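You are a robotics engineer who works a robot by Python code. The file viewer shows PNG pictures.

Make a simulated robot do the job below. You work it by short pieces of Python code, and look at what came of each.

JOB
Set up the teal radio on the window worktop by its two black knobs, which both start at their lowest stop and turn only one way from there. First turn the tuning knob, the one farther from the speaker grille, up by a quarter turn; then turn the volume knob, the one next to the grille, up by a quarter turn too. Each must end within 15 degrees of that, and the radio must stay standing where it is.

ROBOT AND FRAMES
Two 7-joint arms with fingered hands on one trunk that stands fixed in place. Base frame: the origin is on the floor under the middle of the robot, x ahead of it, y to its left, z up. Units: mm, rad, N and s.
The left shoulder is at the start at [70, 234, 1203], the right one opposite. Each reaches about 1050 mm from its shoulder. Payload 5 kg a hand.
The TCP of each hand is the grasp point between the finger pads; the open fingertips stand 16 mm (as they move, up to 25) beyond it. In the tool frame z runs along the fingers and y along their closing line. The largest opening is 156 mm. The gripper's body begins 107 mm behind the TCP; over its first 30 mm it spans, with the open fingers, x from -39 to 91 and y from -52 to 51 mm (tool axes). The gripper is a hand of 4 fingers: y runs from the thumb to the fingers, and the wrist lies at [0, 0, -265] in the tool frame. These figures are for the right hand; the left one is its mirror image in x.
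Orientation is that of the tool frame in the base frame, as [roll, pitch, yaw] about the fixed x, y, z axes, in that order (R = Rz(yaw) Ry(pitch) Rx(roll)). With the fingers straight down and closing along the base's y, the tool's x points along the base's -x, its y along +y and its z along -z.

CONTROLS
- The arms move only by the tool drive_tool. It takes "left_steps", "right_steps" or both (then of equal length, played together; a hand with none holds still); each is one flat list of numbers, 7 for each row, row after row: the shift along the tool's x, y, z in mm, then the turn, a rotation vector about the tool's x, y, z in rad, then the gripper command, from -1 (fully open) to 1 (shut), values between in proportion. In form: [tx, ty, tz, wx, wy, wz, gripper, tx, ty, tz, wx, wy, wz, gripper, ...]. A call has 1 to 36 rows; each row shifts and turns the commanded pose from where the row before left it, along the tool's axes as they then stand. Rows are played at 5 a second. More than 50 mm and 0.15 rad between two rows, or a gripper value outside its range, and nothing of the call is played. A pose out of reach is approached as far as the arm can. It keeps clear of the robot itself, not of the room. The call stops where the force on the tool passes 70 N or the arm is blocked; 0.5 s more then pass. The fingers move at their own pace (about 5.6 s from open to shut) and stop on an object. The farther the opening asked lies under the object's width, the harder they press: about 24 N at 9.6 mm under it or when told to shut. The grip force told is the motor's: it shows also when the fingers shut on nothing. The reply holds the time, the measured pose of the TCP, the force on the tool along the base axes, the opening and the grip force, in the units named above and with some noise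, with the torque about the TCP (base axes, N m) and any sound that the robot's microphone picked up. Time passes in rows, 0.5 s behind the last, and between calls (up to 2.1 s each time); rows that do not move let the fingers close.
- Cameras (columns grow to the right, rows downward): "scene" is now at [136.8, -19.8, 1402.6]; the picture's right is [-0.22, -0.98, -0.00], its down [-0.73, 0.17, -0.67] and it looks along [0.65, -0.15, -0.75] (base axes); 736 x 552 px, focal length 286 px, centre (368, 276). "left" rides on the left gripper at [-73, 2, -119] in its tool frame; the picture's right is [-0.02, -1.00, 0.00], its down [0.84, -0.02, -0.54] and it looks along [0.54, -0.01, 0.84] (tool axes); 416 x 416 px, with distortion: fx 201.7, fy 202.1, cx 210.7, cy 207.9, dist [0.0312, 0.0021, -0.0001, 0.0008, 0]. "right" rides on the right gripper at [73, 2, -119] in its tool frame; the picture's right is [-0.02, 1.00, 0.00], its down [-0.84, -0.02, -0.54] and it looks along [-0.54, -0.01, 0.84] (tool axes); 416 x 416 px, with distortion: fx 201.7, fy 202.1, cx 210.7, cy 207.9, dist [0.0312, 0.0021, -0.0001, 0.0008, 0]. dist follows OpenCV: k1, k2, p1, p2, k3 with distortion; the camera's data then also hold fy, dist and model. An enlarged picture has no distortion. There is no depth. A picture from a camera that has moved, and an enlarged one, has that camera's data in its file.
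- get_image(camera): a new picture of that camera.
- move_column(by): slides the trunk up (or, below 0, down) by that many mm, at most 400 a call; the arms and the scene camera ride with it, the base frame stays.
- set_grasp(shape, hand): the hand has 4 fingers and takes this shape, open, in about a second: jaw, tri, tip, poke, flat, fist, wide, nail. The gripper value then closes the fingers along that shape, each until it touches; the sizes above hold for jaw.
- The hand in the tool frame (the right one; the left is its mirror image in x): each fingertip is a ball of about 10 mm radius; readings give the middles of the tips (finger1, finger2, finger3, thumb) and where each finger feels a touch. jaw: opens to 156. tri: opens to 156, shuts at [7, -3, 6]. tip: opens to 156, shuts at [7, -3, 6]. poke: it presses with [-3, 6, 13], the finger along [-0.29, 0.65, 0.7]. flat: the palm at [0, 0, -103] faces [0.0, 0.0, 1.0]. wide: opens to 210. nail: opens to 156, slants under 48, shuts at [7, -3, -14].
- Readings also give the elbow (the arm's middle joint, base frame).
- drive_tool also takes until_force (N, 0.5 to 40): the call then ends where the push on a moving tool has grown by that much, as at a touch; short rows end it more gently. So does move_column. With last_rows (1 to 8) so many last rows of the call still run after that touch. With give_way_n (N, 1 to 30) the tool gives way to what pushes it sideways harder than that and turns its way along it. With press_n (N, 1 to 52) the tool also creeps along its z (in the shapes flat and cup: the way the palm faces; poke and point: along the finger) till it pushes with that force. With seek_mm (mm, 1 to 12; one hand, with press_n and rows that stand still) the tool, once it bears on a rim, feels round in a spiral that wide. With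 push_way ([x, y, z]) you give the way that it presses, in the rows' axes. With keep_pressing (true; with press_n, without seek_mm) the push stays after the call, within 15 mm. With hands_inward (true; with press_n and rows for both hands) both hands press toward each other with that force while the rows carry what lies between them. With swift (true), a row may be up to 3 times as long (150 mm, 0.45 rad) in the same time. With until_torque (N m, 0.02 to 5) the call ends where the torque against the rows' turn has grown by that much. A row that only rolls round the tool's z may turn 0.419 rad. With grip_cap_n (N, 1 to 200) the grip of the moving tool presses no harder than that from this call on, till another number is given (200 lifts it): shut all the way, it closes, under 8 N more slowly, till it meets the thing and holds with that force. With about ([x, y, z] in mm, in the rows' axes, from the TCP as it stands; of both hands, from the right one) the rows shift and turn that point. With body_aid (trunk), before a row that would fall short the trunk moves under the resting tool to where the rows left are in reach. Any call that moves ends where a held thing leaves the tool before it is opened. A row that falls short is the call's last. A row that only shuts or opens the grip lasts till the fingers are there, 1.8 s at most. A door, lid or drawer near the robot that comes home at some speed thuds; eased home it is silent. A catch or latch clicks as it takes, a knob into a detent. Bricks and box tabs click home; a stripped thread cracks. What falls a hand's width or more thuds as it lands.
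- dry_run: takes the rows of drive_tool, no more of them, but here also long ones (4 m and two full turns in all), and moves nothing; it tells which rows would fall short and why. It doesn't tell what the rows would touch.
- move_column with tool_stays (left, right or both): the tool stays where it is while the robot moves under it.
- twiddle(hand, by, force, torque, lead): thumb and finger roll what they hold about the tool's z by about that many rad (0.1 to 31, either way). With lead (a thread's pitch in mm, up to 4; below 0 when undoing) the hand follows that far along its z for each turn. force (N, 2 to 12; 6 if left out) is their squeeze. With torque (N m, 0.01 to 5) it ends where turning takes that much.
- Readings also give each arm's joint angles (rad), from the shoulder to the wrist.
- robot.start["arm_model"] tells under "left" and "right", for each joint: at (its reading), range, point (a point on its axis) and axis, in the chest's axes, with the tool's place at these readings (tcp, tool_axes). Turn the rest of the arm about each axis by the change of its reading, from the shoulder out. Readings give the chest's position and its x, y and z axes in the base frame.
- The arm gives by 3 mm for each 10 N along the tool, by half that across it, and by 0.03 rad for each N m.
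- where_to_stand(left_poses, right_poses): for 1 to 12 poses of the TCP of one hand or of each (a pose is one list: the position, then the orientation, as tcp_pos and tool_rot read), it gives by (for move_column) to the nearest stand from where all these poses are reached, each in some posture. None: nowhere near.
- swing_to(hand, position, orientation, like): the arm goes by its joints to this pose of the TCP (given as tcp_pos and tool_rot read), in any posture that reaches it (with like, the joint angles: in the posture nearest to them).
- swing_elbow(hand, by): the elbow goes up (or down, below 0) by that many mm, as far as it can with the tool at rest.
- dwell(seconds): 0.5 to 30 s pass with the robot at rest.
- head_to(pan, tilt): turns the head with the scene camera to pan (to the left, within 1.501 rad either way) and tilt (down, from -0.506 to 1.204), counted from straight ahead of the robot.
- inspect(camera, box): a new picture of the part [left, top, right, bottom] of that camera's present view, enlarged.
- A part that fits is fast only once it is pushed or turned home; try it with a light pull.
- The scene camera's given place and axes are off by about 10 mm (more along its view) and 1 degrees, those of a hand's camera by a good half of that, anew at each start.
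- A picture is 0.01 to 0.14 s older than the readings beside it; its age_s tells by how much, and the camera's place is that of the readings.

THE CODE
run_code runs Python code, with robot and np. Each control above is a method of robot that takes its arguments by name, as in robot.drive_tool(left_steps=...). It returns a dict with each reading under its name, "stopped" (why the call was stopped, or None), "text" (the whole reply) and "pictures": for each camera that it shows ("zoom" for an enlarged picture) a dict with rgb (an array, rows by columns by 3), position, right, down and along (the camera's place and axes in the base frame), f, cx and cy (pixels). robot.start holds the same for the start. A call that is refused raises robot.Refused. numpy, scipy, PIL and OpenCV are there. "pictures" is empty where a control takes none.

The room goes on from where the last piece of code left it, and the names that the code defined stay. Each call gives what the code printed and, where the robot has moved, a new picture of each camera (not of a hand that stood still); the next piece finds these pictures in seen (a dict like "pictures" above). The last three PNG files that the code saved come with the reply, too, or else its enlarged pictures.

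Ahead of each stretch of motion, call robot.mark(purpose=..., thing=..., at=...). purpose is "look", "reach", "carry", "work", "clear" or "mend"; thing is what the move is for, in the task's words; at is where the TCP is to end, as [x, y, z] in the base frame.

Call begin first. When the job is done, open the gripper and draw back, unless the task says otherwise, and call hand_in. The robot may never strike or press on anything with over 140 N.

Request:
begin()

```text
The code runs in /workdir/runs/start0.
time: 0.0
left_tcp_pos: [602.9, 131.8, 1181.9]
left_tool_rot: [-3.141, 0.001, 3.141]
left_wrist_force: [-1.2, 0.5, 0.2]
left_ft_torque: [0.0, -0.02, 0.01]
left_finger_gap: 155.6
left_grip_force: 0.0
left_shape: jaw
left_fingertips: [[-21.4, 87.5, 5.5], [21.6, 87.4, 5.7], [22.3, -87.4, 5.8], [-21.9, -88.1, 6.2]]
left_joint angles: [1.766, 0.675, -1.285, 1.419, -1.471, 1.995, -0.784]
left_elbow: [358.3, 427.5, 1268.0]
right_tcp_pos: [555.4, -489.0, 1113.7]
right_tool_rot: [3.14, 0.002, -3.141]
right_wrist_force: [-0.1, 0.0, -0.2]
right_ft_torque: [0.02, -0.01, -0.02]
right_finger_gap: 156.0
right_grip_force: 0.0
right_shape: jaw
right_fingertips: [[21.7, 87.3, 5.9], [-22.5, 87.4, 6.2], [-21.4, -87.0, 5.5], [22.3, -87.0, 6.3]]
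right_joint angles: [1.361, 1.337, -0.922, 1.492, -1.662, 2.011, 1.689]
right_elbow: [178.9, -569.4, 1201.0]
trunk travel left (down, up): [-589.0, 351.0]
chest position: [0.9, -0.6, 1203.2]
chest axes: [[1.0, 0.0, -0.0002], [0.0, 1.0, 0.0001], [0.0002, -0.0001, 1.0]]
head pan, tilt: [-0.223, 0.841]
at 0 s; pictures: scene, right, left
```

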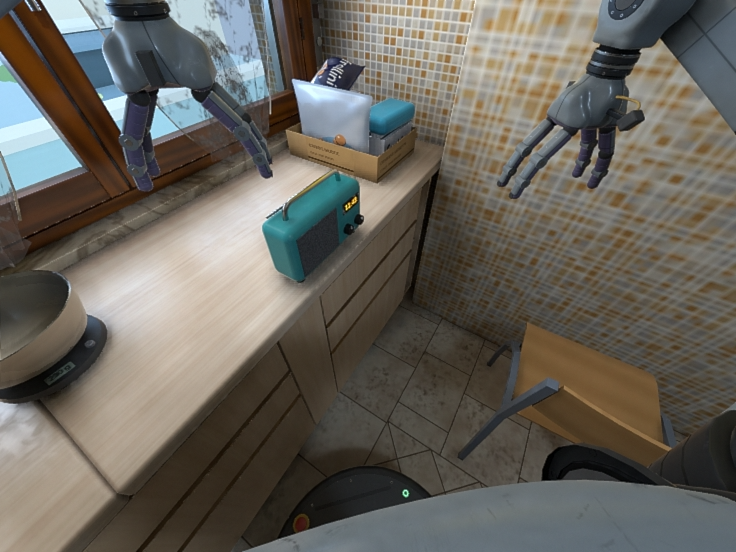

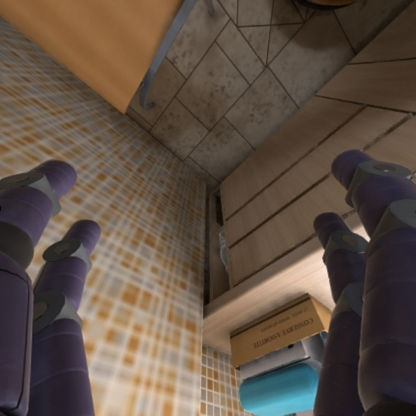

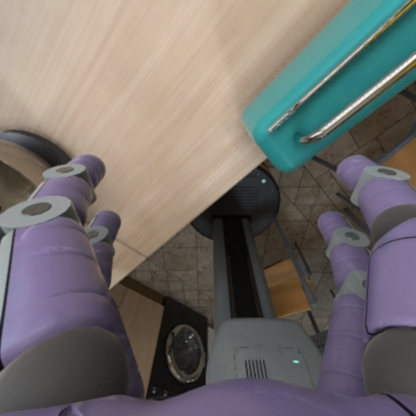

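```python
print(robot.start.keys())
print(robot.start['arm_model'])
for k,p in robot.start['pictures'].items():
    print(k,{a:b for a,b in p.items() if a!='rgb'})
z=robot.inspect(camera='scene',box=[250,160,390,290])
print({a:b for a,b in z['pictures']['zoom'].items() if a!='rgb'}, z['pictures']['zoom']['rgb'].shape)
z2=robot.inspect(camera='scene',box=[320,185,380,245])
print({a:b for a,b in z2['pictures']['zoom'].items() if a!='rgb'}, z2['pictures']['zoom']['rgb'].shape)
```

```text
dict_keys(['stopped', 'text', 'time', 'left_tcp_pos', 'left_tool_rot', 'left_wrist_force', 'left_ft_torque', 'left_finger_gap', 'left_grip_force', 'left_shape', 'left_fingertips', 'left_joint angles', 'left_elbow', 'right_tcp_pos', 'right_tool_rot', 'right_wrist_force', 'right_ft_torque', 'right_finger_gap', 'right_grip_force', 'right_shape', 'right_fingertips', 'right_joint angles', 'right_elbow', 'trunk travel left (down, up)', 'chest position', 'chest axes', 'head pan, tilt', 'pictures', 'arm_model'])
{'left': {'at': [1.7661, 0.67632, -1.28509, 1.41948, -1.47149, 1.99474, -0.7833], 'range': [[-1.15192, 2.96706], [-0.40143, 2.56563], [-2.56563, 2.56563], [0.03491, 2.51327], [-2.86234, 2.86234], [-2.00713, 2.00713], [-3.00197, 3.00197]], 'point': [[69.8, 157.1, 0.1], [69.8, 233.7, 0.1], [150.5, 299.7, 16.0], [356.2, 429.1, 66.2], [465.4, 365.9, 124.8], [602.3, 132.5, 243.0], [602.3, 132.5, 188.0]], 'axis': [[0.0, -1.0, 0.0001], [-0.1942, 0.0001, 0.981], [-0.7651, -0.6259, -0.1514], [0.3594, -0.22, -0.9069], [-0.6435, 0.6454, -0.4116], [0.7081, 0.7061, 0.0], [-0.0002, 0.0001, 1.0]], 'slides': [False, False, False, False, False, False, False], 'tcp': [602.3, 132.5, -21.6], 'tool_axes': [[-1.0, -0.0006, -0.0002], [-0.0006, 1.0, -0.0001], [0.0002, -0.0001, -1.0]]}, 'right': {'at': [1.36101,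 1.33727, -0.92101, 1.49208, -1.66173, 2.00992, 1.6893], 'range': [[-1.15192, 2.96706], [-0.40143, 2.56563], [-2.56563, 2.56563], [0.03491, 2.51327], [-2.86234, 2.86234], [-2.00713, 2.00713], [-3.00197, 3.00197]], 'point': [[69.8, -156.8, 0.1], [69.8, -233.4, 0.1], [93.7, -336.0, -4.9], [178.3, -569.2, -2.6], [305.0, -587.1, 52.2], [555.2, -488.9, 174.5], [555.2, -488.9, 119.5]], 'axis': [[0.0, -1.0, 0.0001], [-0.208, -0.0001, -0.9781], [0.2263, -0.9729, -0.048], [-0.4101, -0.1398, 0.9013], [0.8986, 0.1072, 0.4255], [-0.1182, 0.993, -0.0004], [0.0003, -0.0004, -1.0]], 'slides': [False, False, False, False, False, False, False], 'tcp': [555.3, -489.0, -90.1], 'tool_axes': [[-1.0, 0.0, -0.0003], [0.0, 1.0, -0.0004], [0.0003, -0.0004, -1.0]]}}
scene {'position': array([ 136.8,  -19.8, 1402.6]), 'right': array([-2.215e-01, -9.752e-01, -1.000e-04]), 'down': array([-0.727 ,  0.1652, -0.6664]), 'along': array([ 0.6499, -0.1475, -0.7456]), 'f': 285.7, 'cx': 368.0, 'cy': 276.0, 'age_s': 0.094}
right {'position': array([ 482.1, -488.5, 1230.8]), 'right': array([ 0.0238,  0.9997, -0.0011]), 'down': array([ 0.8387, -0.0193,  0.5442]), 'along': array([ 0.544 , -0.0139, -0.839 ]), 'f': 201.7, 'cx': 210.7, 'cy': 207.9, 'fy': 202.1, 'dist': array([ 0.0312,  0.0021, -0.0001,  0.0008,  0.    ]), 'model': 'radial', 'age_s': 0.072}
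left {'position': array([ 677.2,  130.3, 1299. ]), 'right': array([ 2.570e-02, -9.997e-01, -6.000e-04]), 'down': array([-0.8382, -0.0219,  0.545 ]), 'along': array([-0.5448, -0.0135, -0.8385]), 'f': 201.7, 'cx': 210.7, 'cy': 207.9, 'fy': 202.1, 'dist': array([ 0.0312,  0.0021, -0.0001,  0.0008,  0.    ]), 'model': 'radial', 'age_s': 0.081}
{'position': array([ 136.8,  -19.8, 1402.6]), 'right': array([-2.215e-01, -9.752e-01, -1.000e-04]), 'down': array([-0.727 ,  0.1652, -0.6664]), 'along': array([ 0.6499, -0.1475, -0.7456]), 'f': 1213.3, 'cx': 571.8, 'cy': 492.6, 'age_s': 0.094} (552, 736, 3)
{'position': array([ 136.8,  -19.8, 1402.6]), 'right': array([-2.215e-01, -9.752e-01, -1.000e-04]), 'down': array([-0.727 ,  0.1652, -0.6664]), 'along': array([ 0.6499, -0.1475, -0.7456]), 'f': 2628.9, 'cx': 533.6, 'cy': 837.2, 'age_s': 0.094} (552, 736, 3)
at 0 s; pictures: 002_zoom.png, 003_zoom.png
```

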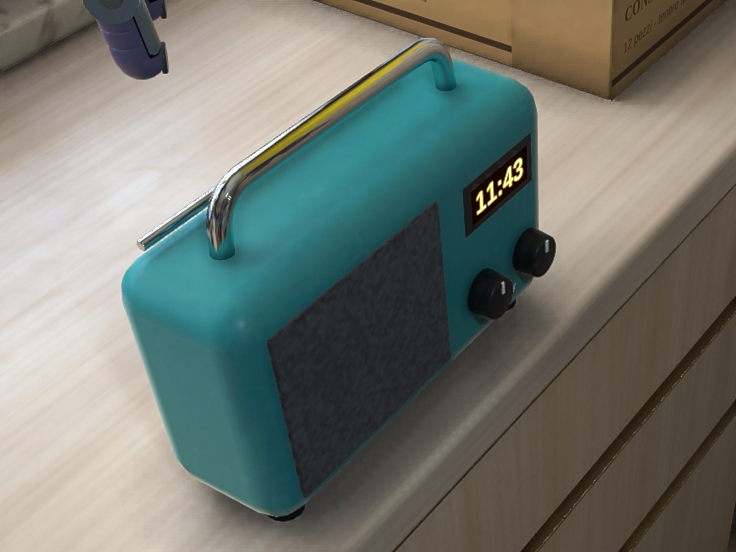

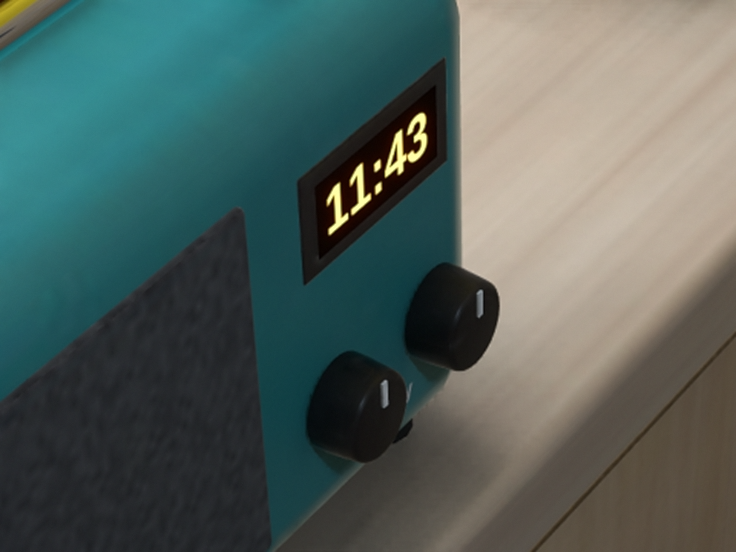

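```python
zl=robot.inspect(camera='left',box=[230,0,416,186])
print({a:b for a,b in zl['pictures']['zoom'].items() if a!='rgb'}, zl['pictures']['zoom']['rgb'].shape)
zl2=robot.inspect(camera='left',box=[240,95,320,175])
print({a:b for a,b in zl2['pictures']['zoom'].items() if a!='rgb'}, zl2['pictures']['zoom']['rgb'].shape)
z3=robot.inspect(camera='scene',box=[250,185,320,245])
print({a:b for a,b in z3['pictures']['zoom'].items() if a!='rgb'})
```

```text
{'position': array([ 677.2,  130.3, 1299. ]), 'right': array([ 2.570e-02, -9.997e-01, -6.000e-04]), 'down': array([-0.8382, -0.0219,  0.545 ]), 'along': array([-0.5448, -0.0135, -0.8385]), 'f': 466.5, 'cx': -43.0, 'cy': 464.5, 'age_s': 0.081} (416, 416, 3)
{'position': array([ 677.2,  130.3, 1299. ]), 'right': array([ 2.570e-02, -9.997e-01, -6.000e-04]), 'down': array([-0.8382, -0.0219,  0.545 ]), 'along': array([-0.5448, -0.0135, -0.8385]), 'f': 1059.7, 'cx': -151.9, 'cy': 585.9, 'age_s': 0.081} (416, 416, 3)
{'position': array([ 136.8,  -19.8, 1402.6]), 'right': array([-2.215e-01, -9.752e-01, -1.000e-04]), 'down': array([-0.727 ,  0.1652, -0.6664]), 'along': array([ 0.6499, -0.1475, -0.7456]), 'f': 2628.9, 'cx': 1131.6, 'cy': 837.2, 'age_s': 0.094}
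at 0 s; pictures: 004_zoom.png, 005_zoom.png, 006_zoom.png
```

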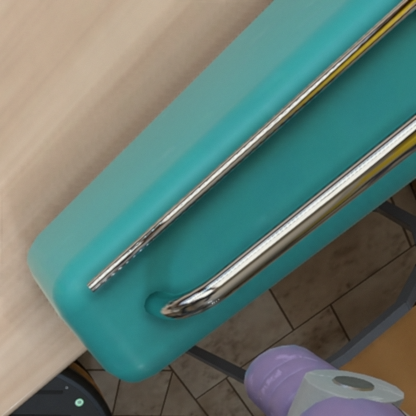

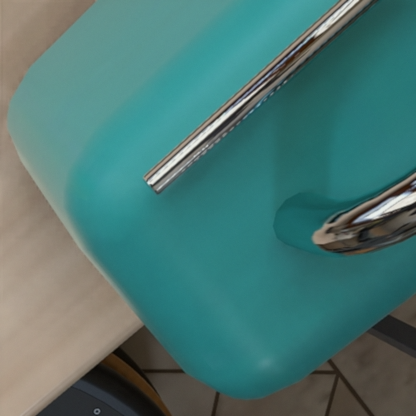

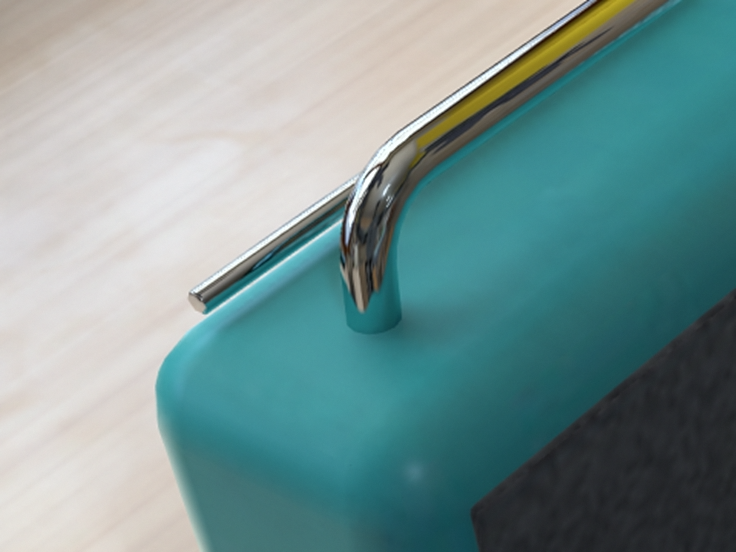

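```python
import cv2
from scipy.spatial.transform import Rotation as Rot
np.set_printoptions(precision=3,suppress=True)
def ray(p,u,v):
    if 'dist' in p and p.get('dist') is not None:
        K=np.array([[p['f'],0,p['cx']],[0,p.get('fy',p['f']),p['cy']],[0,0,1]])
        x,y=cv2.undistortPoints(np.array([[[u,v]]],float),K,np.array(p['dist']))[0,0]
    else:
        x=(u-p['cx'])/p['f']; y=(v-p['cy'])/p['f']
    d=x*p['right']+y*p['down']+p['along']
    return np.array(p['position'],float), d/np.linalg.norm(d)
def tri(rs):
    A=np.zeros((3,3));b=np.zeros(3)
    for o,d in rs:
        M=np.eye(3)-np.outer(d,d);A+=M;b+=M@o
    X=np.linalg.solve(A,b)
    return X,[np.linalg.norm(np.cross(X-o,d)) for o,d in rs]
def onplane(r,P,n):
    o,d=r; n=np.array(n,float); return o+d*((np.array(P)-o)@n)/(d@n)
def proj(p,X):
    v=np.array(X)-p['position']; x=v@p['right']/(v@p['along']); y=v@p['down']/(v@p['along'])
    if p.get('dist') is not None:
        k1,k2,p1,p2,k3=p['dist']; r2=x*x+y*y; s=1+k1*r2+k2*r2*r2
        x,y=x*s+2*p1*x*y+p2*(r2+2*x*x), y*s+p1*(r2+2*y*y)+2*p2*x*y
    return np.array([p['cx']+p['f']*x,p['cy']+p.get('fy',p['f'])*y])
Z=lambda r:r['pictures']['zoom']
ant=tri([ray(Z(z3),197,302),ray(Z(zl2),152,185)]);print(ant)
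hb=tri([ray(Z(z3),373,315),ray(Z(zl2),298,222)]);print(hb)
za=ant[0][2]
# antenna direction from left cam
a1=onplane(ray(Z(zl),92,287),[0,0,za],[0,0,1]);a2=onplane(ray(Z(zl),410,4),[0,0,za],[0,0,1])
print(a1,a2,np.degrees(np.arctan2(*(a2-a1)[[1,0]])))
# grille top edge
for (u1,v1,u2,v2) in [(268,342,438,202),(304,497,450,358),(464,187,531,134),(394,551,735,182)]:
    a1=onplane(ray(Z(z),u1,v1),[0,0,1000],[0,0,1]);a2=onplane(ray(Z(z),u2,v2),[0,0,1000],[0,0,1])
    print(a1,a2,np.degrees(np.arctan2(*(a2-a1)[[1,0]])))
```

```text
(array([ 626.456,   68.6  , 1063.632]), [np.float64(4.119786107319175), np.float64(4.119786107319039)])
(array([ 618.986,   33.663, 1059.964]), [np.float64(3.5605728419775815), np.float64(3.560572841977612)])
[ 628.051   64.042 1063.632] [ 729.771  -34.236 1063.632] -44.013919842779984
[ 620.023   26.467 1000.   ] [ 719.734  -74.438 1000.   ] -45.341007833051215
[ 511.497   16.986 1000.   ] [ 588.027  -60.517 1000.   ] -45.36191913738431
[ 731.     -91.203 1000.   ] [ 776.85  -139.803 1000.   ] -46.66826997877715
[ 471.945  -18.061 1000.   ] [ 701.274 -244.524 1000.   ] -44.63985196634205
at 0 s; pictures: none, as the robot has not moved
```

```python
ang=np.radians(-45.0)
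u=np.array([np.cos(ang),np.sin(ang),0]); n=np.array([np.sin(ang),-np.cos(ang),0])
print(u,n)
H=onplane(ray(Z(z3),373,315),[0,0,1060],[0,0,1]); print('H',H)
H2=onplane(ray(Z(z),445,83),[0,0,1060],[0,0,1]); print('H2',H2,(H2-H)@u,(H2-H)@n)
for t in (36,40,44):
    P=H+n*t
    print('t',t)
    for nm,(uu,vv) in dict(g_tl=(268,342),g_tr=(438,202),g_bl=(304,497),g_br=(450,358)).items():
        X=onplane(ray(Z(z),uu,vv),P,n);print(' ',nm,X,(X-H)@u)
    for nm,(uu,vv) in dict(vol_base=(339,403),tun_base=(435,313)).items():
        X=onplane(ray(Z(z2),uu,vv),P,n);print(' ',nm,X,(X-H)@u)
    for L in (18,22):
      for nm,(uu,vv) in dict(vol=(380,416),tun=(474,325),volmark_top=(384,381),volmark_bot=(385,406)).items():
        X=onplane(ray(Z(z2),uu,vv),P+n*L,n);print(' ',L,nm,X,(X-H)@u)
z4=robot.inspect(camera='scene',box=[338,208,370,240])
```

```text
[ 0.707 -0.707  0.   ] [-0.707 -0.707  0.   ]
H [ 616.299   36.68  1060.   ]
H2 [ 741.217  -86.497 1060.   ] 175.42936824796254 -1.2303936167860945
t 36
  g_tl [ 579.482   22.586 1033.777] -16.06722224099391
  g_tr [ 672.035  -69.967 1032.943] 114.82192037700291
  g_bl [578.503  23.565 928.004] -17.451890923342464
  g_br [669.98  -67.912 926.879] 111.9163105721527
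  vol_base [694.65  -92.583 951.758] 146.80516484665034
  tun_base [ 727.713 -125.645  951.809] 193.56223853891447
  18 vol [ 677.595 -100.983  959.3  ] 140.68479818113067
  18 tun [ 709.755 -133.143  959.696] 186.16576968567645
  18 volmark_top [ 679.441 -102.829  969.16 ] 143.2961763333277
  18 volmark_bot [ 679.335 -102.723  960.966] 143.14631209109663
  22 vol [670.939 -99.984 964.756] 135.27173223264347
  22 tun [ 702.703 -131.748  965.147] 180.19292894563878
  22 volmark_top [ 672.763 -101.807  974.495] 137.85096982995685
  22 volmark_bot [ 672.658 -101.703  966.402] 137.7029501003248
t 40
  g_tl [ 574.32    22.091 1038.078] -19.368176553888684
  g_tr [ 665.793  -69.382 1037.254] 109.99453884465788
  g_bl [573.352  23.059 933.539] -20.73669725081709
  g_br [663.762 -67.351 932.427] 107.1228142178027
  vol_base [688.145 -91.734 957.015] 141.6047951966636
  tun_base [ 720.821 -124.41   957.066] 187.81658859632162
  18 vol [670.939 -99.984 964.756] 135.27173223264347
  18 tun [ 702.703 -131.748  965.147] 180.19292894563878
  18 volmark_top [ 672.763 -101.807  974.495] 137.85096982995685
  18 volmark_bot [ 672.658 -101.703  966.402] 137.7029501003248
  22 vol [664.283 -98.984 970.212] 129.85866628415627
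  22 tun [ 695.651 -130.353  970.598] 174.22008820560117
  22 volmark_top [ 666.084 -100.785  979.829] 132.40576332658597
  22 volmark_bot [ 665.98  -100.682  971.838] 132.25958810955282
t 44
  g_tl [ 569.157   21.597 1042.379] -22.66913086678361
  g_tr [ 659.551  -68.797 1041.565] 105.1671573123127
  g_bl [568.201  22.553 939.073] -24.02150357829172
  g_br [657.544 -66.79  937.975] 102.32931786345254
  vol_base [681.639 -90.885 962.273] 136.404425546677
  tun_base [ 713.93  -123.176  962.323] 182.0709386537288
  18 vol [664.283 -98.984 970.212] 129.85866628415627
  18 tun [ 695.651 -130.353  970.598] 174.22008820560117
  18 volmark_top [ 666.084 -100.785  979.829] 132.40576332658597
  18 volmark_bot [ 665.98  -100.682  971.838] 132.25958810955282
  22 vol [657.627 -97.985 975.669] 124.44560033566903
  22 tun [ 688.599 -128.958  976.049] 168.24724746556333
  22 volmark_top [659.405 -99.764 985.164] 126.96055682321511
  22 volmark_bot [659.303 -99.661 977.273] 126.81622611878102
at 0 s; pictures: 007_zoom.png
```

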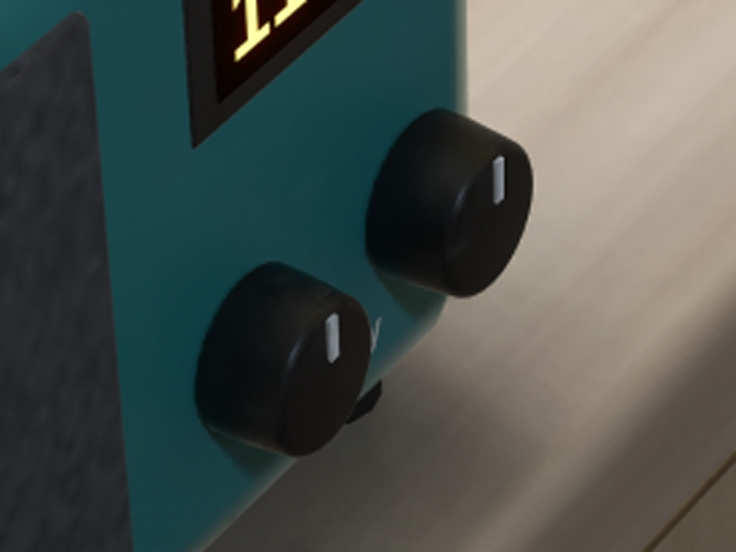

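```python
S=robot.start['pictures']
def loc(X): 
    X=np.array(X); return np.array([(X-H)@u,(X-H)@n,X[2]])
for h in (890,900,910,920):
    print(h,'scene edge',loc(onplane(ray(Z(z),394,551),[0,0,h],[0,0,1])),loc(onplane(ray(Z(z),500,405),[0,0,h],[0,0,1])),
      'left edge',loc(onplane(ray(Z(zl2),100,363),[0,0,h],[0,0,1])),'foot',loc(onplane(ray(Z(z),287,520),[0,0,h],[0,0,1])),
      'corner',loc(onplane(ray(S['scene'],443,150),[0,0,h],[0,0,1])))
for uv in [(413,300),(480,337),(690,440)]:
    print('wall floor',loc(onplane(ray(S['scene'],*uv),[0,0,0],[0,0,1])))
print('right tcp',loc(robot.start['right_tcp_pos']),'elbow',loc(robot.start['right_elbow']))
d=-n; Zu=np.array([0,0,1.])
def Rtool(phi,d=d):
    # phi: clockwise angle of tool y from vertical, seen from the front
    uu=np.cross(d,Zu); uu/=np.linalg.norm(uu); up=np.cross(uu,d)
    y=np.cos(phi)*up+np.sin(phi)*uu
    return np.column_stack([np.cross(y,d),y,d])
rpy=lambda R:Rot.from_matrix(R).as_euler('xyz')
Rm=lambda e:Rot.from_euler('xyz',e).as_matrix()
Kt=np.array([705,-132,963.]);Kv=np.array([673,-100,963.])
poses=[list(K-d*b)+list(rpy(Rtool(p))) for K in (Kt,Kv) for p in (-np.pi/4,np.pi/4) for b in (0,80)]
print(robot.where_to_stand(right_poses=poses)['text'])
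def rows_from(P0,R0,path):
    rows=[];P,R=np.array(P0,float),R0
    for P1,R1,g in path:
        rows+=list(R.T@(P1-P))+list(Rot.from_matrix(R.T@R1).as_rotvec())+[g]
        P,R=np.array(P1,float),R1
    return [float(a) for a in rows]
P0=np.array(robot.start['right_tcp_pos']);R0=Rm(robot.start['right_tool_rot'])
Ra,Rb=Rtool(-np.pi/4),Rtool(np.pi/4)
path=[(Kt-d*90,Ra,0),(Kt,Ra,0),(Kt,Rb,0),(Kt-d*40,Rb,0),(Kv-d*40,Ra,0),(Kv,Ra,0),(Kv,Rb,0),(Kv-d*120,Rb,0)]
r=robot.dry_run(right_steps=rows_from(P0,R0,path));print(r)
```

```text
890 scene edge [  1.048  75.695 890.   ] [125.566  60.029 890.   ] left edge [-58.283  75.47  890.   ] foot [-13.041  11.771 890.   ] corner [815.188  29.139 890.   ]
900 scene edge [ -4.808  81.612 900.   ] [117.281  66.251 900.   ] left edge [-57.424  70.953 900.   ] foot [-18.622  18.935 900.   ] corner [793.45   35.964 900.   ]
910 scene edge [-10.664  87.529 910.   ] [108.996  72.474 910.   ] left edge [-56.564  66.437 910.   ] foot [-24.203  26.099 910.   ] corner [771.711  42.79  910.   ]
920 scene edge [-16.52   93.446 920.   ] [100.711  78.697 920.   ] left edge [-55.705  61.92  920.   ] foot [-29.784  33.263 920.   ] corner [749.973  49.615 920.   ]
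wall floor [741.626  48.995   0.   ]
wall floor [708.807 475.814  -0.   ]
wall floor [ 698.354 1406.465    0.   ]
right tcp [ 328.65   414.774 1113.7  ] elbow [ 119.275  737.851 1201.   ]
by: 0.0
{'stopped': None, 'text': 'every row is in reach\nright fingertips at the last pose, as now bent (base frame): [[625.0, -213.0, 1039.0], [647.0, -235.0, 1008.0], [560.0, -149.0, 885.0], [538.0, -127.0, 916.0]]', 'every row is in reach': '', 'right fingertips at the last pose, as now bent (base frame)': [[625.0, -213.0, 1039.0], [647.0, -235.0, 1008.0], [560.0, -149.0, 885.0], [538.0, -127.0, 916.0]], 'pictures': {}}
at 0 s; pictures: scene
```

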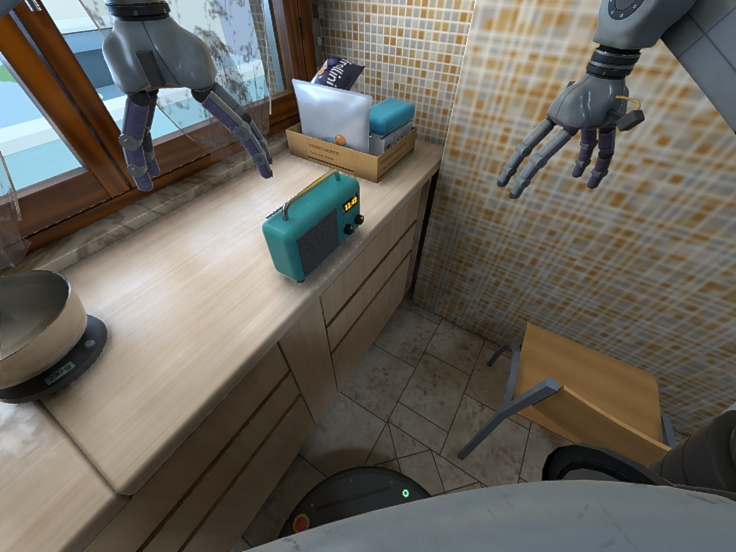

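```python
PIN=np.array([7,-3,6.])
pre=Kt-d*85-Ra@np.array([7,-3,0.])
robot.mark(purpose='reach',thing='tuning knob',at=[float(a) for a in pre])
r=robot.set_grasp(shape='tip',hand='right');print(r['text'])
print(robot.dry_run(right_steps=rows_from(P0,R0,[(pre,Ra,0.35)]))['text'])
```

```text
time: 0.9
left_tcp_pos: [602.9, 131.8, 1181.9]
left_tool_rot: [-3.141, 0.001, 3.141]
left_wrist_force: [-0.5, 0.2, 0.1]
left_ft_torque: [-0.01, 0.02, -0.01]
left_finger_gap: 155.6
left_grip_force: 0.2
left_shape: jaw
left_fingertips: [[-21.4, 87.5, 5.5], [21.6, 87.4, 5.7], [22.3, -87.4, 5.8], [-21.9, -88.1, 6.2]]
left_joint angles: [1.766, 0.675, -1.285, 1.419, -1.471, 1.995, -0.784]
left_elbow: [358.3, 427.5, 1268.0]
right_tcp_pos: [555.5, -489.0, 1113.7]
right_tool_rot: [3.14, 0.002, -3.141]
right_wrist_force: [-0.1, 0.1, 0.3]
right_ft_torque: [-0.03, 0.02, 0.01]
right_finger_gap: 156.0
right_grip_force: 0.1
right_shape: tip
right_fingertips: [[21.7, 87.3, 5.9], [-22.5, 87.4, 6.2], [-21.4, -87.0, 5.5], [22.3, -87.0, 6.3]]
right_joint angles: [1.361, 1.337, -0.922, 1.492, -1.662, 2.011, 1.689]
right_elbow: [178.9, -569.4, 1201.0]
trunk travel left (down, up): [-589.0, 351.0]
chest position: [0.9, -0.6, 1203.2]
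chest axes: [[1.0, 0.0, -0.0002], [0.0, 1.0, 0.0001], [0.0002, -0.0001, 1.0]]
head pan, tilt: [-0.223, 0.841]
every row is in reach
right fingertips at the last pose, as now bent (base frame): [[597.0, -136.0, 1014.0], [619.0, -158.0, 1046.0], [706.0, -245.0, 923.0], [683.0, -223.0, 891.0]]
at 1 s; pictures: scene
```

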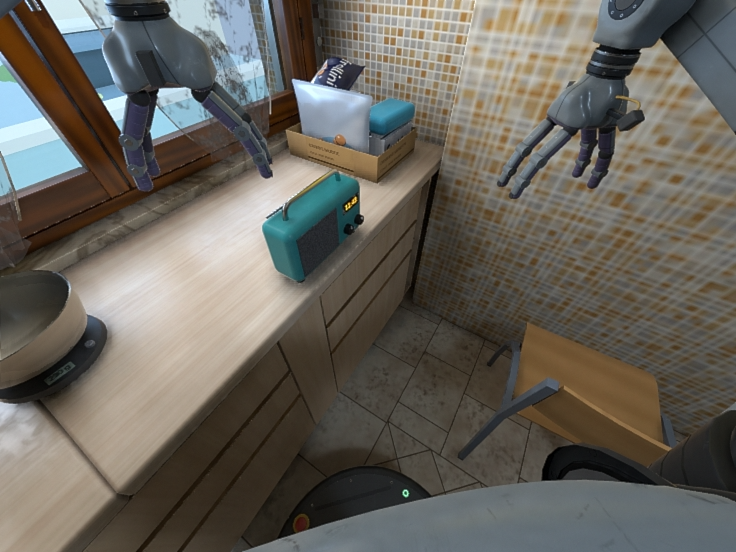

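```python
def interp(P0,R0,P1,R1,N,g,ctrl=None):
    out=[];rv=Rot.from_matrix(R0.T@R1).as_rotvec()
    for i in range(1,N+1):
        t=i/N;s=t*t*(3-2*t)
        P=P0+(P1-P0)*s if ctrl is None else (1-s)**2*P0+2*s*(1-s)*ctrl+s*s*P1
        out.append((P,R0@Rot.from_rotvec(rv*s).as_matrix(),g))
    return out
def show(r):
    print('stopped',r['stopped'])
    for l in r['text'].split('\n'):
        if not l.startswith('left_') and not l.startswith('chest axes'): print(l)
def pose(r): return np.array(r['right_tcp_pos']),Rm(r['right_tool_rot'])
P0,R0=pose(r)
path=interp(P0,R0,pre,Ra,20,0.35,ctrl=pre-d*110+np.array([0,0,30]))
r=robot.drive_tool(right_steps=rows_from(P0,R0,path));show(r)
print(pre,rpy(Ra))
```

```text
stopped None
time: 5.6
right_tcp_pos: [647.7, -194.0, 967.7]
right_tool_rot: [1.57, 0.784, 2.36]
right_wrist_force: [-0.1, 0.2, 1.3]
right_ft_torque: [0.0, -0.02, 0.01]
right_finger_gap: 51.3
right_grip_force: 0.0
right_shape: tip
right_fingertips: [[22.3, 34.6, 5.6], [-21.6, 34.8, 5.8], [-21.2, -35.8, 6.4], [22.1, -34.1, 6.1]]
right_joint angles: [1.536, 1.449, -2.152, 2.164, 1.246, 0.496, -0.833]
right_elbow: [141.3, -578.9, 1182.9]
right joints allow a turn about the tool's z of: [3.84, -2.094]
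trunk travel left (down, up): [-589.0, 351.0]
chest position: [1.0, -0.5, 1203.7]
head pan, tilt: [-0.223, 0.841]
[ 646.896 -194.104  970.071] [1.571 0.785 2.356]
at 6 s; pictures: scene, right
```

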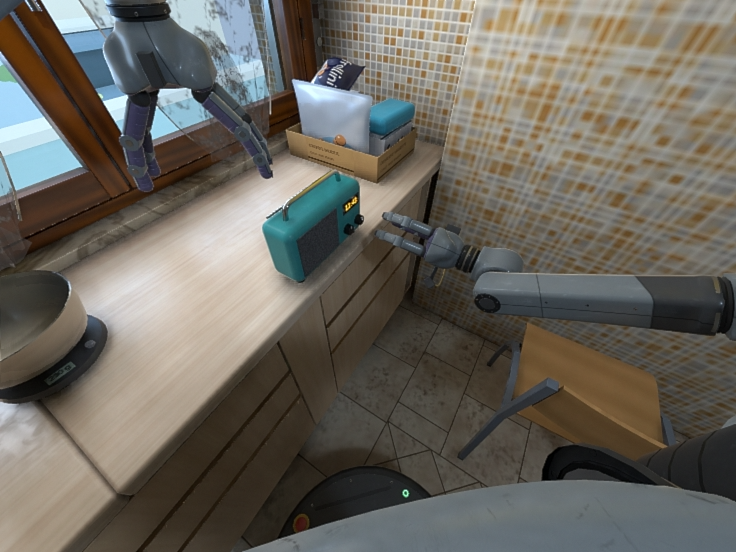

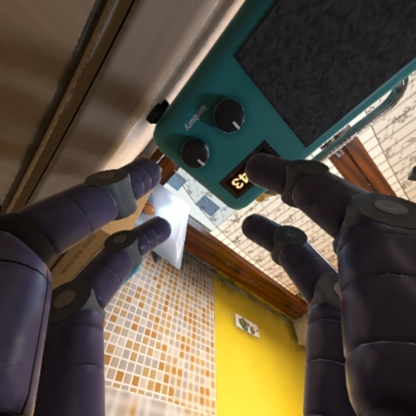

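```python
r1=r; S1=dict(seen)
a1=Z(robot.inspect(camera='right',box=[165,85,260,180]))
a2=Z(robot.inspect(camera='right',box=[110,20,320,230]))
a3=Z(robot.inspect(camera='scene',box=[335,190,425,255]))
for a in (a1,a2,a3): print({k:b for k,b in a.items() if k!='rgb'})
from PIL import Image
def save(a,name,s=2,gam=0.6):
    im=(255*(a['rgb']/255.)**gam).astype(np.uint8)
    Image.fromarray(cv2.resize(im,None,fx=s,fy=s,interpolation=cv2.INTER_CUBIC)).save(name)
save(a1,'a1.png');save(a2,'a2.png');save(a3,'a3.png',1.5,0.7)
```

```text
{'position': array([ 525.3, -239.9,  917.6]), 'right': array([-0.487,  0.486,  0.725]), 'down': array([ 0.047, -0.815,  0.578]), 'along': array([0.872, 0.315, 0.374]), 'f': 885.0, 'cx': 200.1, 'cy': 534.8, 'age_s': 0.102}
{'position': array([ 525.3, -239.9,  917.6]), 'right': array([-0.487,  0.486,  0.725]), 'down': array([ 0.047, -0.815,  0.578]), 'along': array([0.872, 0.315, 0.374]), 'f': 403.1, 'cx': 199.7, 'cy': 368.2, 'age_s': 0.102}
{'position': array([ 136.9,  -19.7, 1403.1]), 'right': array([-0.222, -0.975,  0.   ]), 'down': array([-0.727,  0.165, -0.666]), 'along': array([ 0.65 , -0.148, -0.746]), 'f': 2336.8, 'cx': 269.9, 'cy': 713.5, 'age_s': 0.09}
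at 6 s; pictures: a1.png, a2.png, a3.png
```

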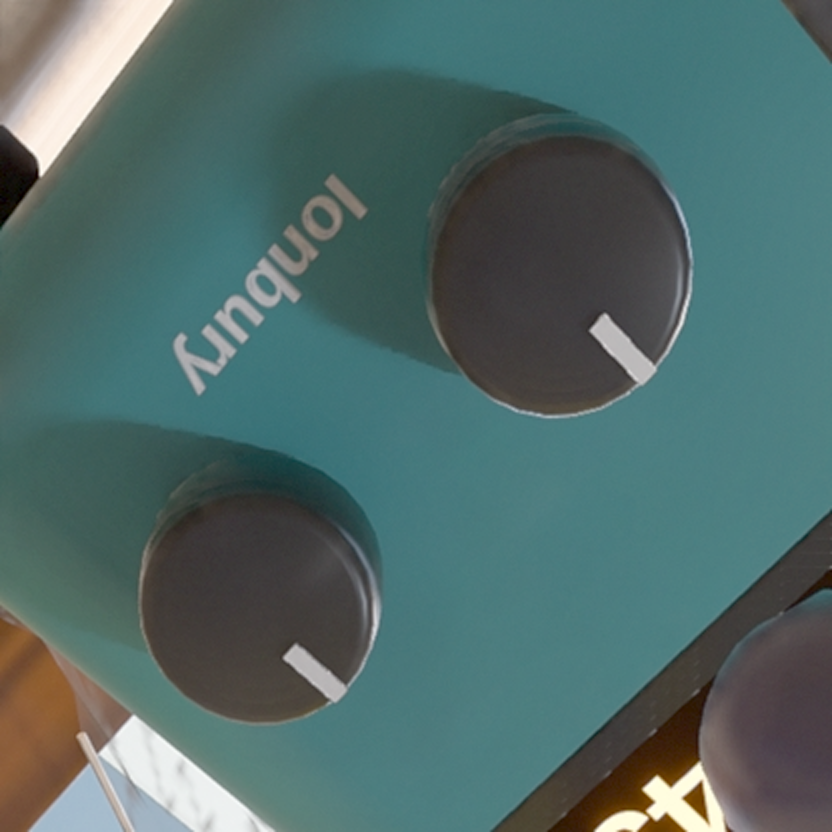

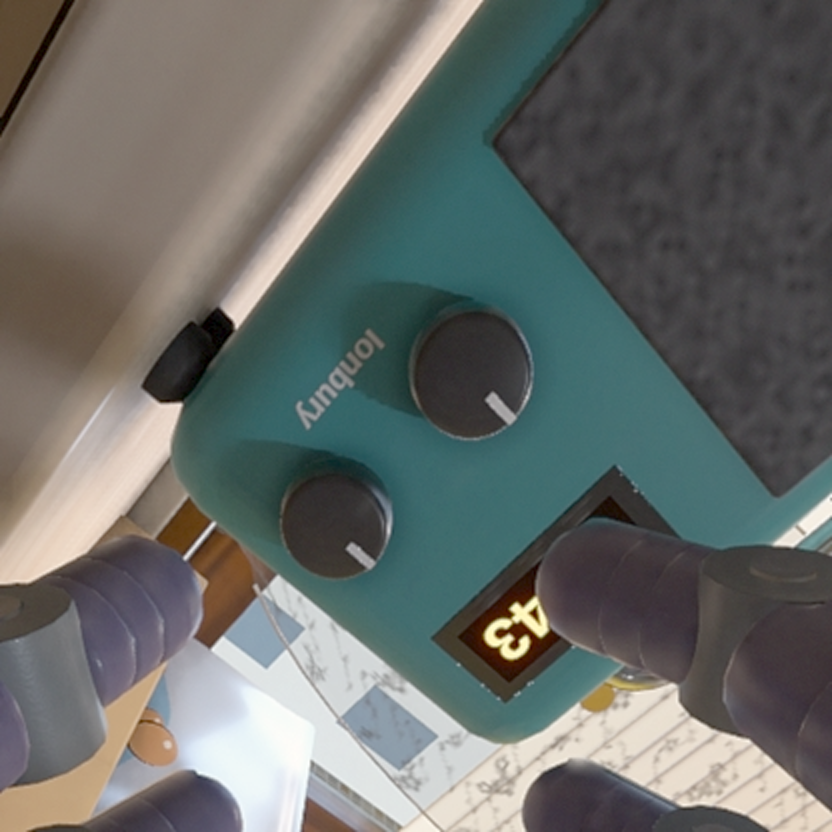

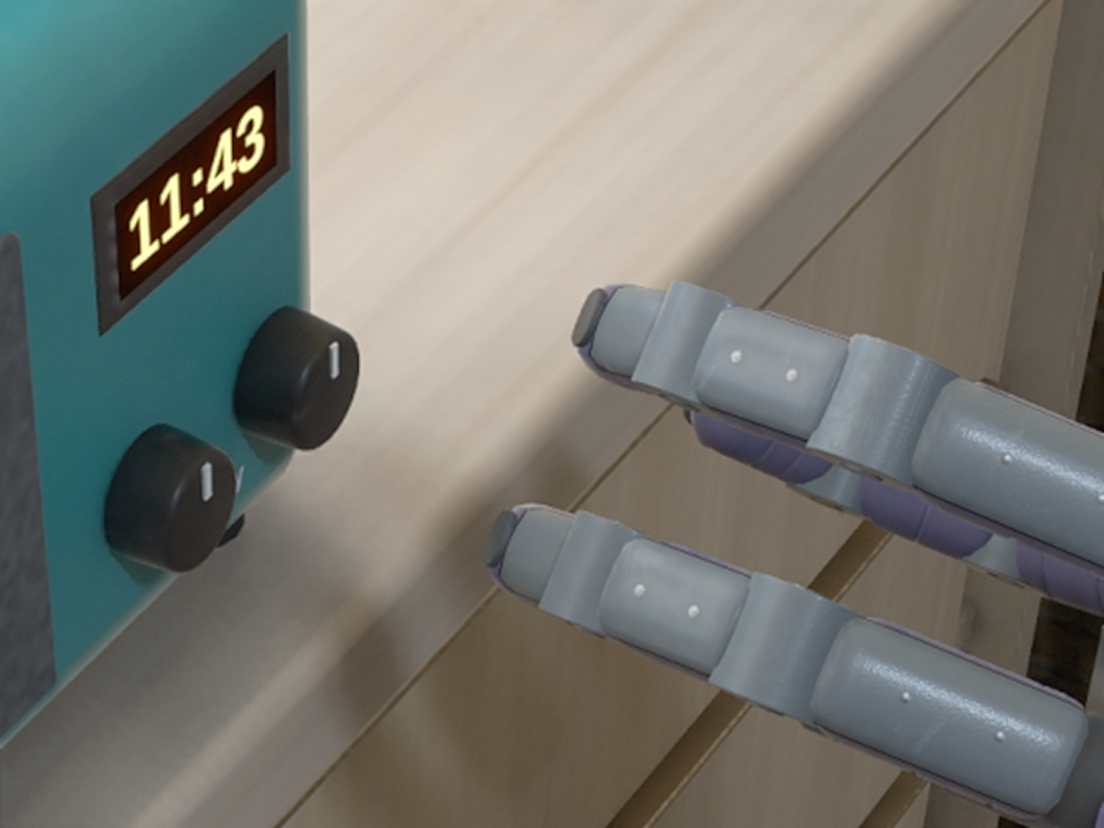

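```python
P1,R1=pose(r1)
tips_t=np.array([[22,35,6],[-22,35,6],[-22,-35,6],[22,-35,6.]])
tips=[P1+R1@t for t in tips_t]
a4=Z(robot.inspect(camera='right',box=[110,100,310,300]))
def overlay(a,pts,rad,name,s=2,gam=0.6):
    im=cv2.resize((255*(a['rgb']/255.)**gam).astype(np.uint8),None,fx=s,fy=s,interpolation=cv2.INTER_CUBIC)
    for X in pts:
        v=X-a['position'];v/=np.linalg.norm(v);e1=np.cross(v,[0,0,1]);e1/=np.linalg.norm(e1);e2=np.cross(v,e1)
        c=np.array([(proj(a,X+rad*(np.cos(t)*e1+np.sin(t)*e2)))*s for t in np.linspace(0,2*np.pi,40)])
        cv2.polylines(im,[np.round(c).astype(np.int32)],True,(255,0,0),1)
    Image.fromarray(im).save(name)
overlay(a4,tips,10,'o1.png',3);overlay(a3,tips,10,'o2.png',1.5)
F={'vol_mark_top':((a1,648/2,377/2),(a3,208/1.5,464/1.5)),
   'vol_mark_bot':((a1,597/2,322/2),(a3,209/1.5,498/1.5)),
   'tun_mark_top':((a1,340/2,696/2),(a3,335/1.5,344/1.5)),
   'tun_mark_bot':((a1,290/2,651/2),(a3,335/1.5,377/1.5)),
   'disp_bl':((a2,616/2,466/2),(a3,101/1.5,335/1.5)),
   'disp_br':((a2,432/2,637/2),(a3,289/1.5,170/1.5)),
   'disp_tr':((a2,505/2,702/2),(a3,289/1.5,34/1.5)),
   'gr_br':((a2,494/2,146/2),(a3,54/1.5,683/1.5)),
   'gr_tr':((a2,778/2,497/2),(a3,18/1.5,232/1.5))}
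for k,(A,B) in F.items():
    X,e=tri([ray(*A),ray(*B)]);print(k,X,loc(X),np.round(e,1))
```

```text
vol_mark_top [ 680.163 -102.683  967.412] [143.703  53.386 967.412] [1.2 1.2]
vol_mark_bot [ 680.12  -102.602  959.059] [143.615  53.359 959.059] [1.1 1.1]
tun_mark_top [ 715.95  -137.078  966.601] [193.329  52.402 966.601] [0.8 0.8]
tun_mark_bot [ 715.962 -136.976  958.346] [193.266  52.322 958.346] [0.8 0.8]
disp_bl [683.179 -84.189 999.587] [132.759  38.177 999.587] [0.8 0.8]
disp_br [ 732.648 -132.087  998.412] [201.607  37.065 998.412] [1.3 1.3]
disp_tr [ 730.986 -132.868 1030.343] [ 200.985   38.793 1030.343] [1.6 1.6]
gr_br [667.449 -66.659 925.979] [109.24   36.904 925.979] [2.7 2.7]
gr_tr [ 663.994  -68.246 1037.689] [ 107.92    40.469 1037.689] [1.3 1.3]
at 6 s; pictures: o1.png, o2.png
```

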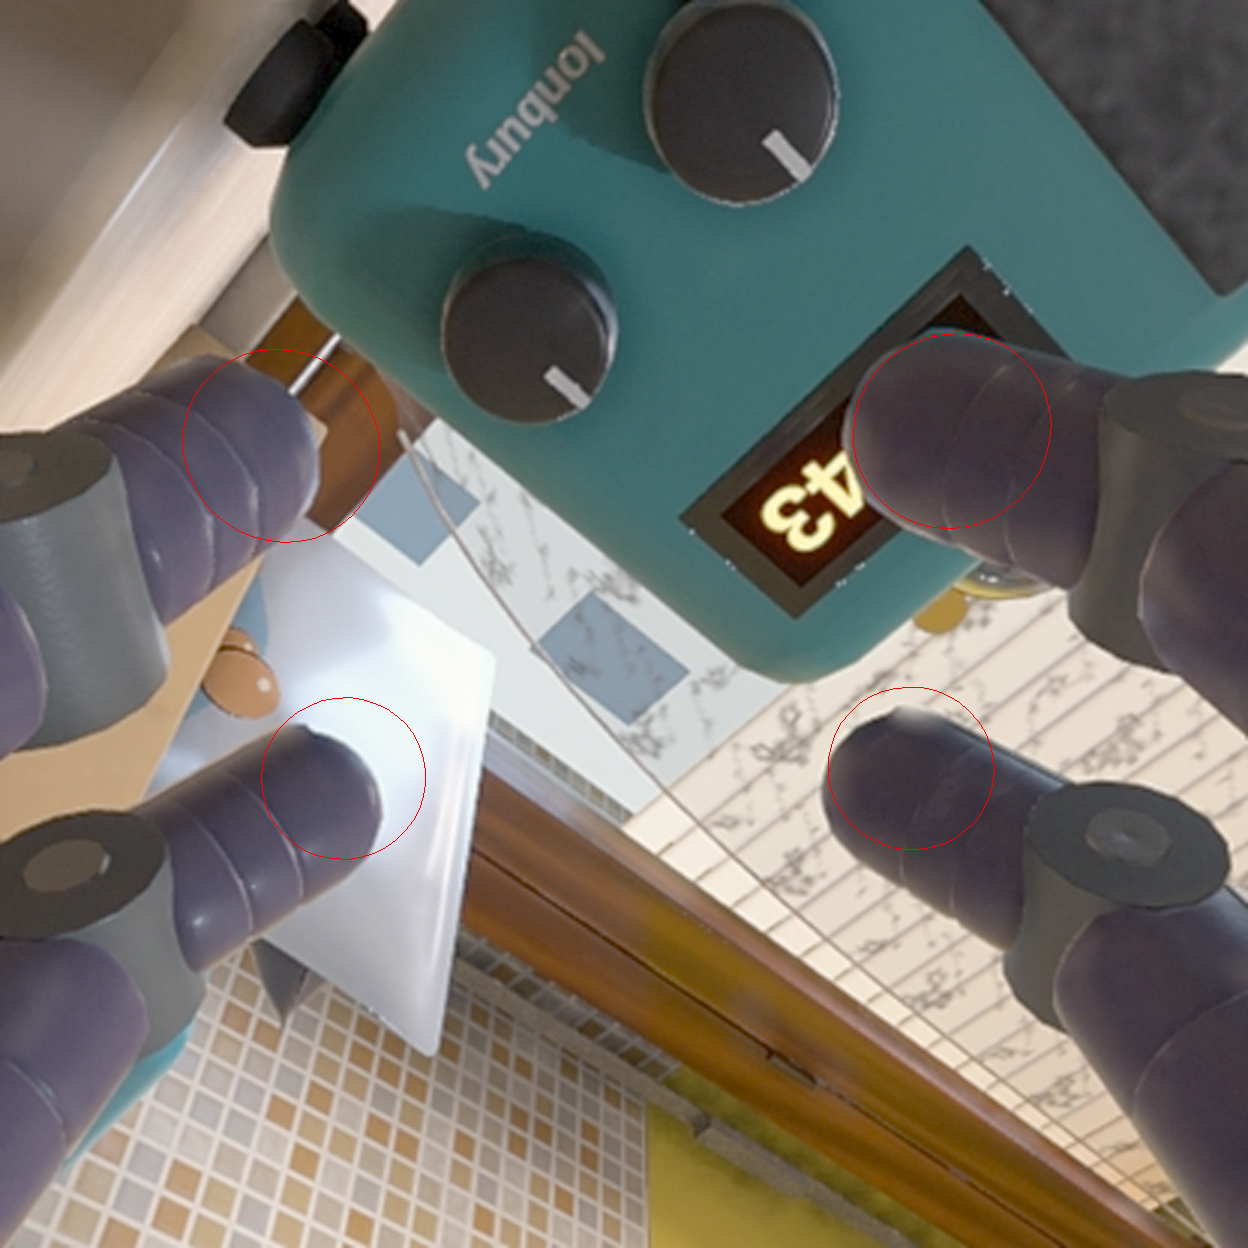

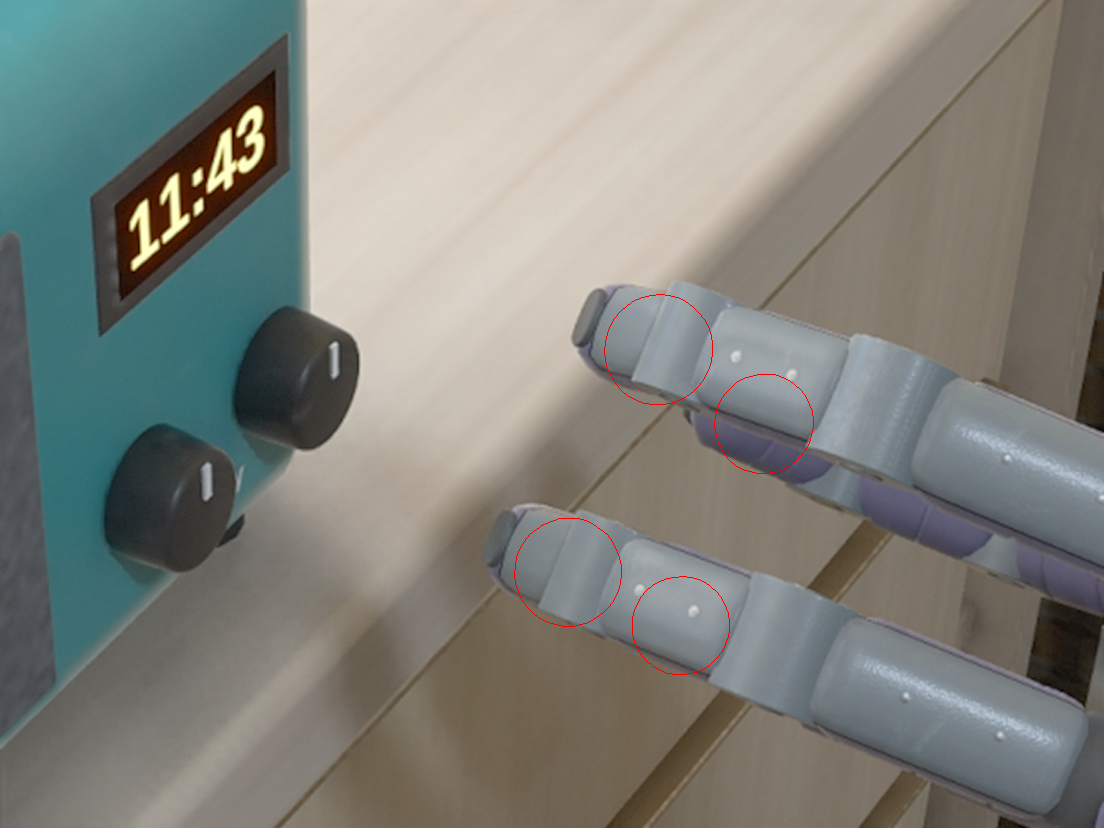

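```python
from scipy.optimize import least_squares
def corr(p,c):
    B=np.column_stack([p['right'],p['down'],p['along']])
    U,_,Vt=np.linalg.svd(B);B=U@Vt
    B2=B@Rot.from_rotvec(c[3:6]).as_matrix()
    q=dict(p);q['position']=p['position']+B@c[:3];q['right'],q['down'],q['along']=B2.T
    return q
Ps,Rs=pose(robot.start)
overlay(S['right'],[Ps+Rs@np.array(t) for t in [[22,87.5,6],[-22,87.5,6],[-22,-87.5,6],[22,-87.5,6.]]],10,'o1.png',3)
a5=Z(robot.inspect(camera='right',box=[236,130,416,310]))
a6=Z(robot.inspect(camera='right',box=[0,0,260,260]))
save(a5,'a5.png',2.5);save(a6,'a6.png',2.5)
```

```text
at 6 s; pictures: o1.png, a5.png, a6.png
```

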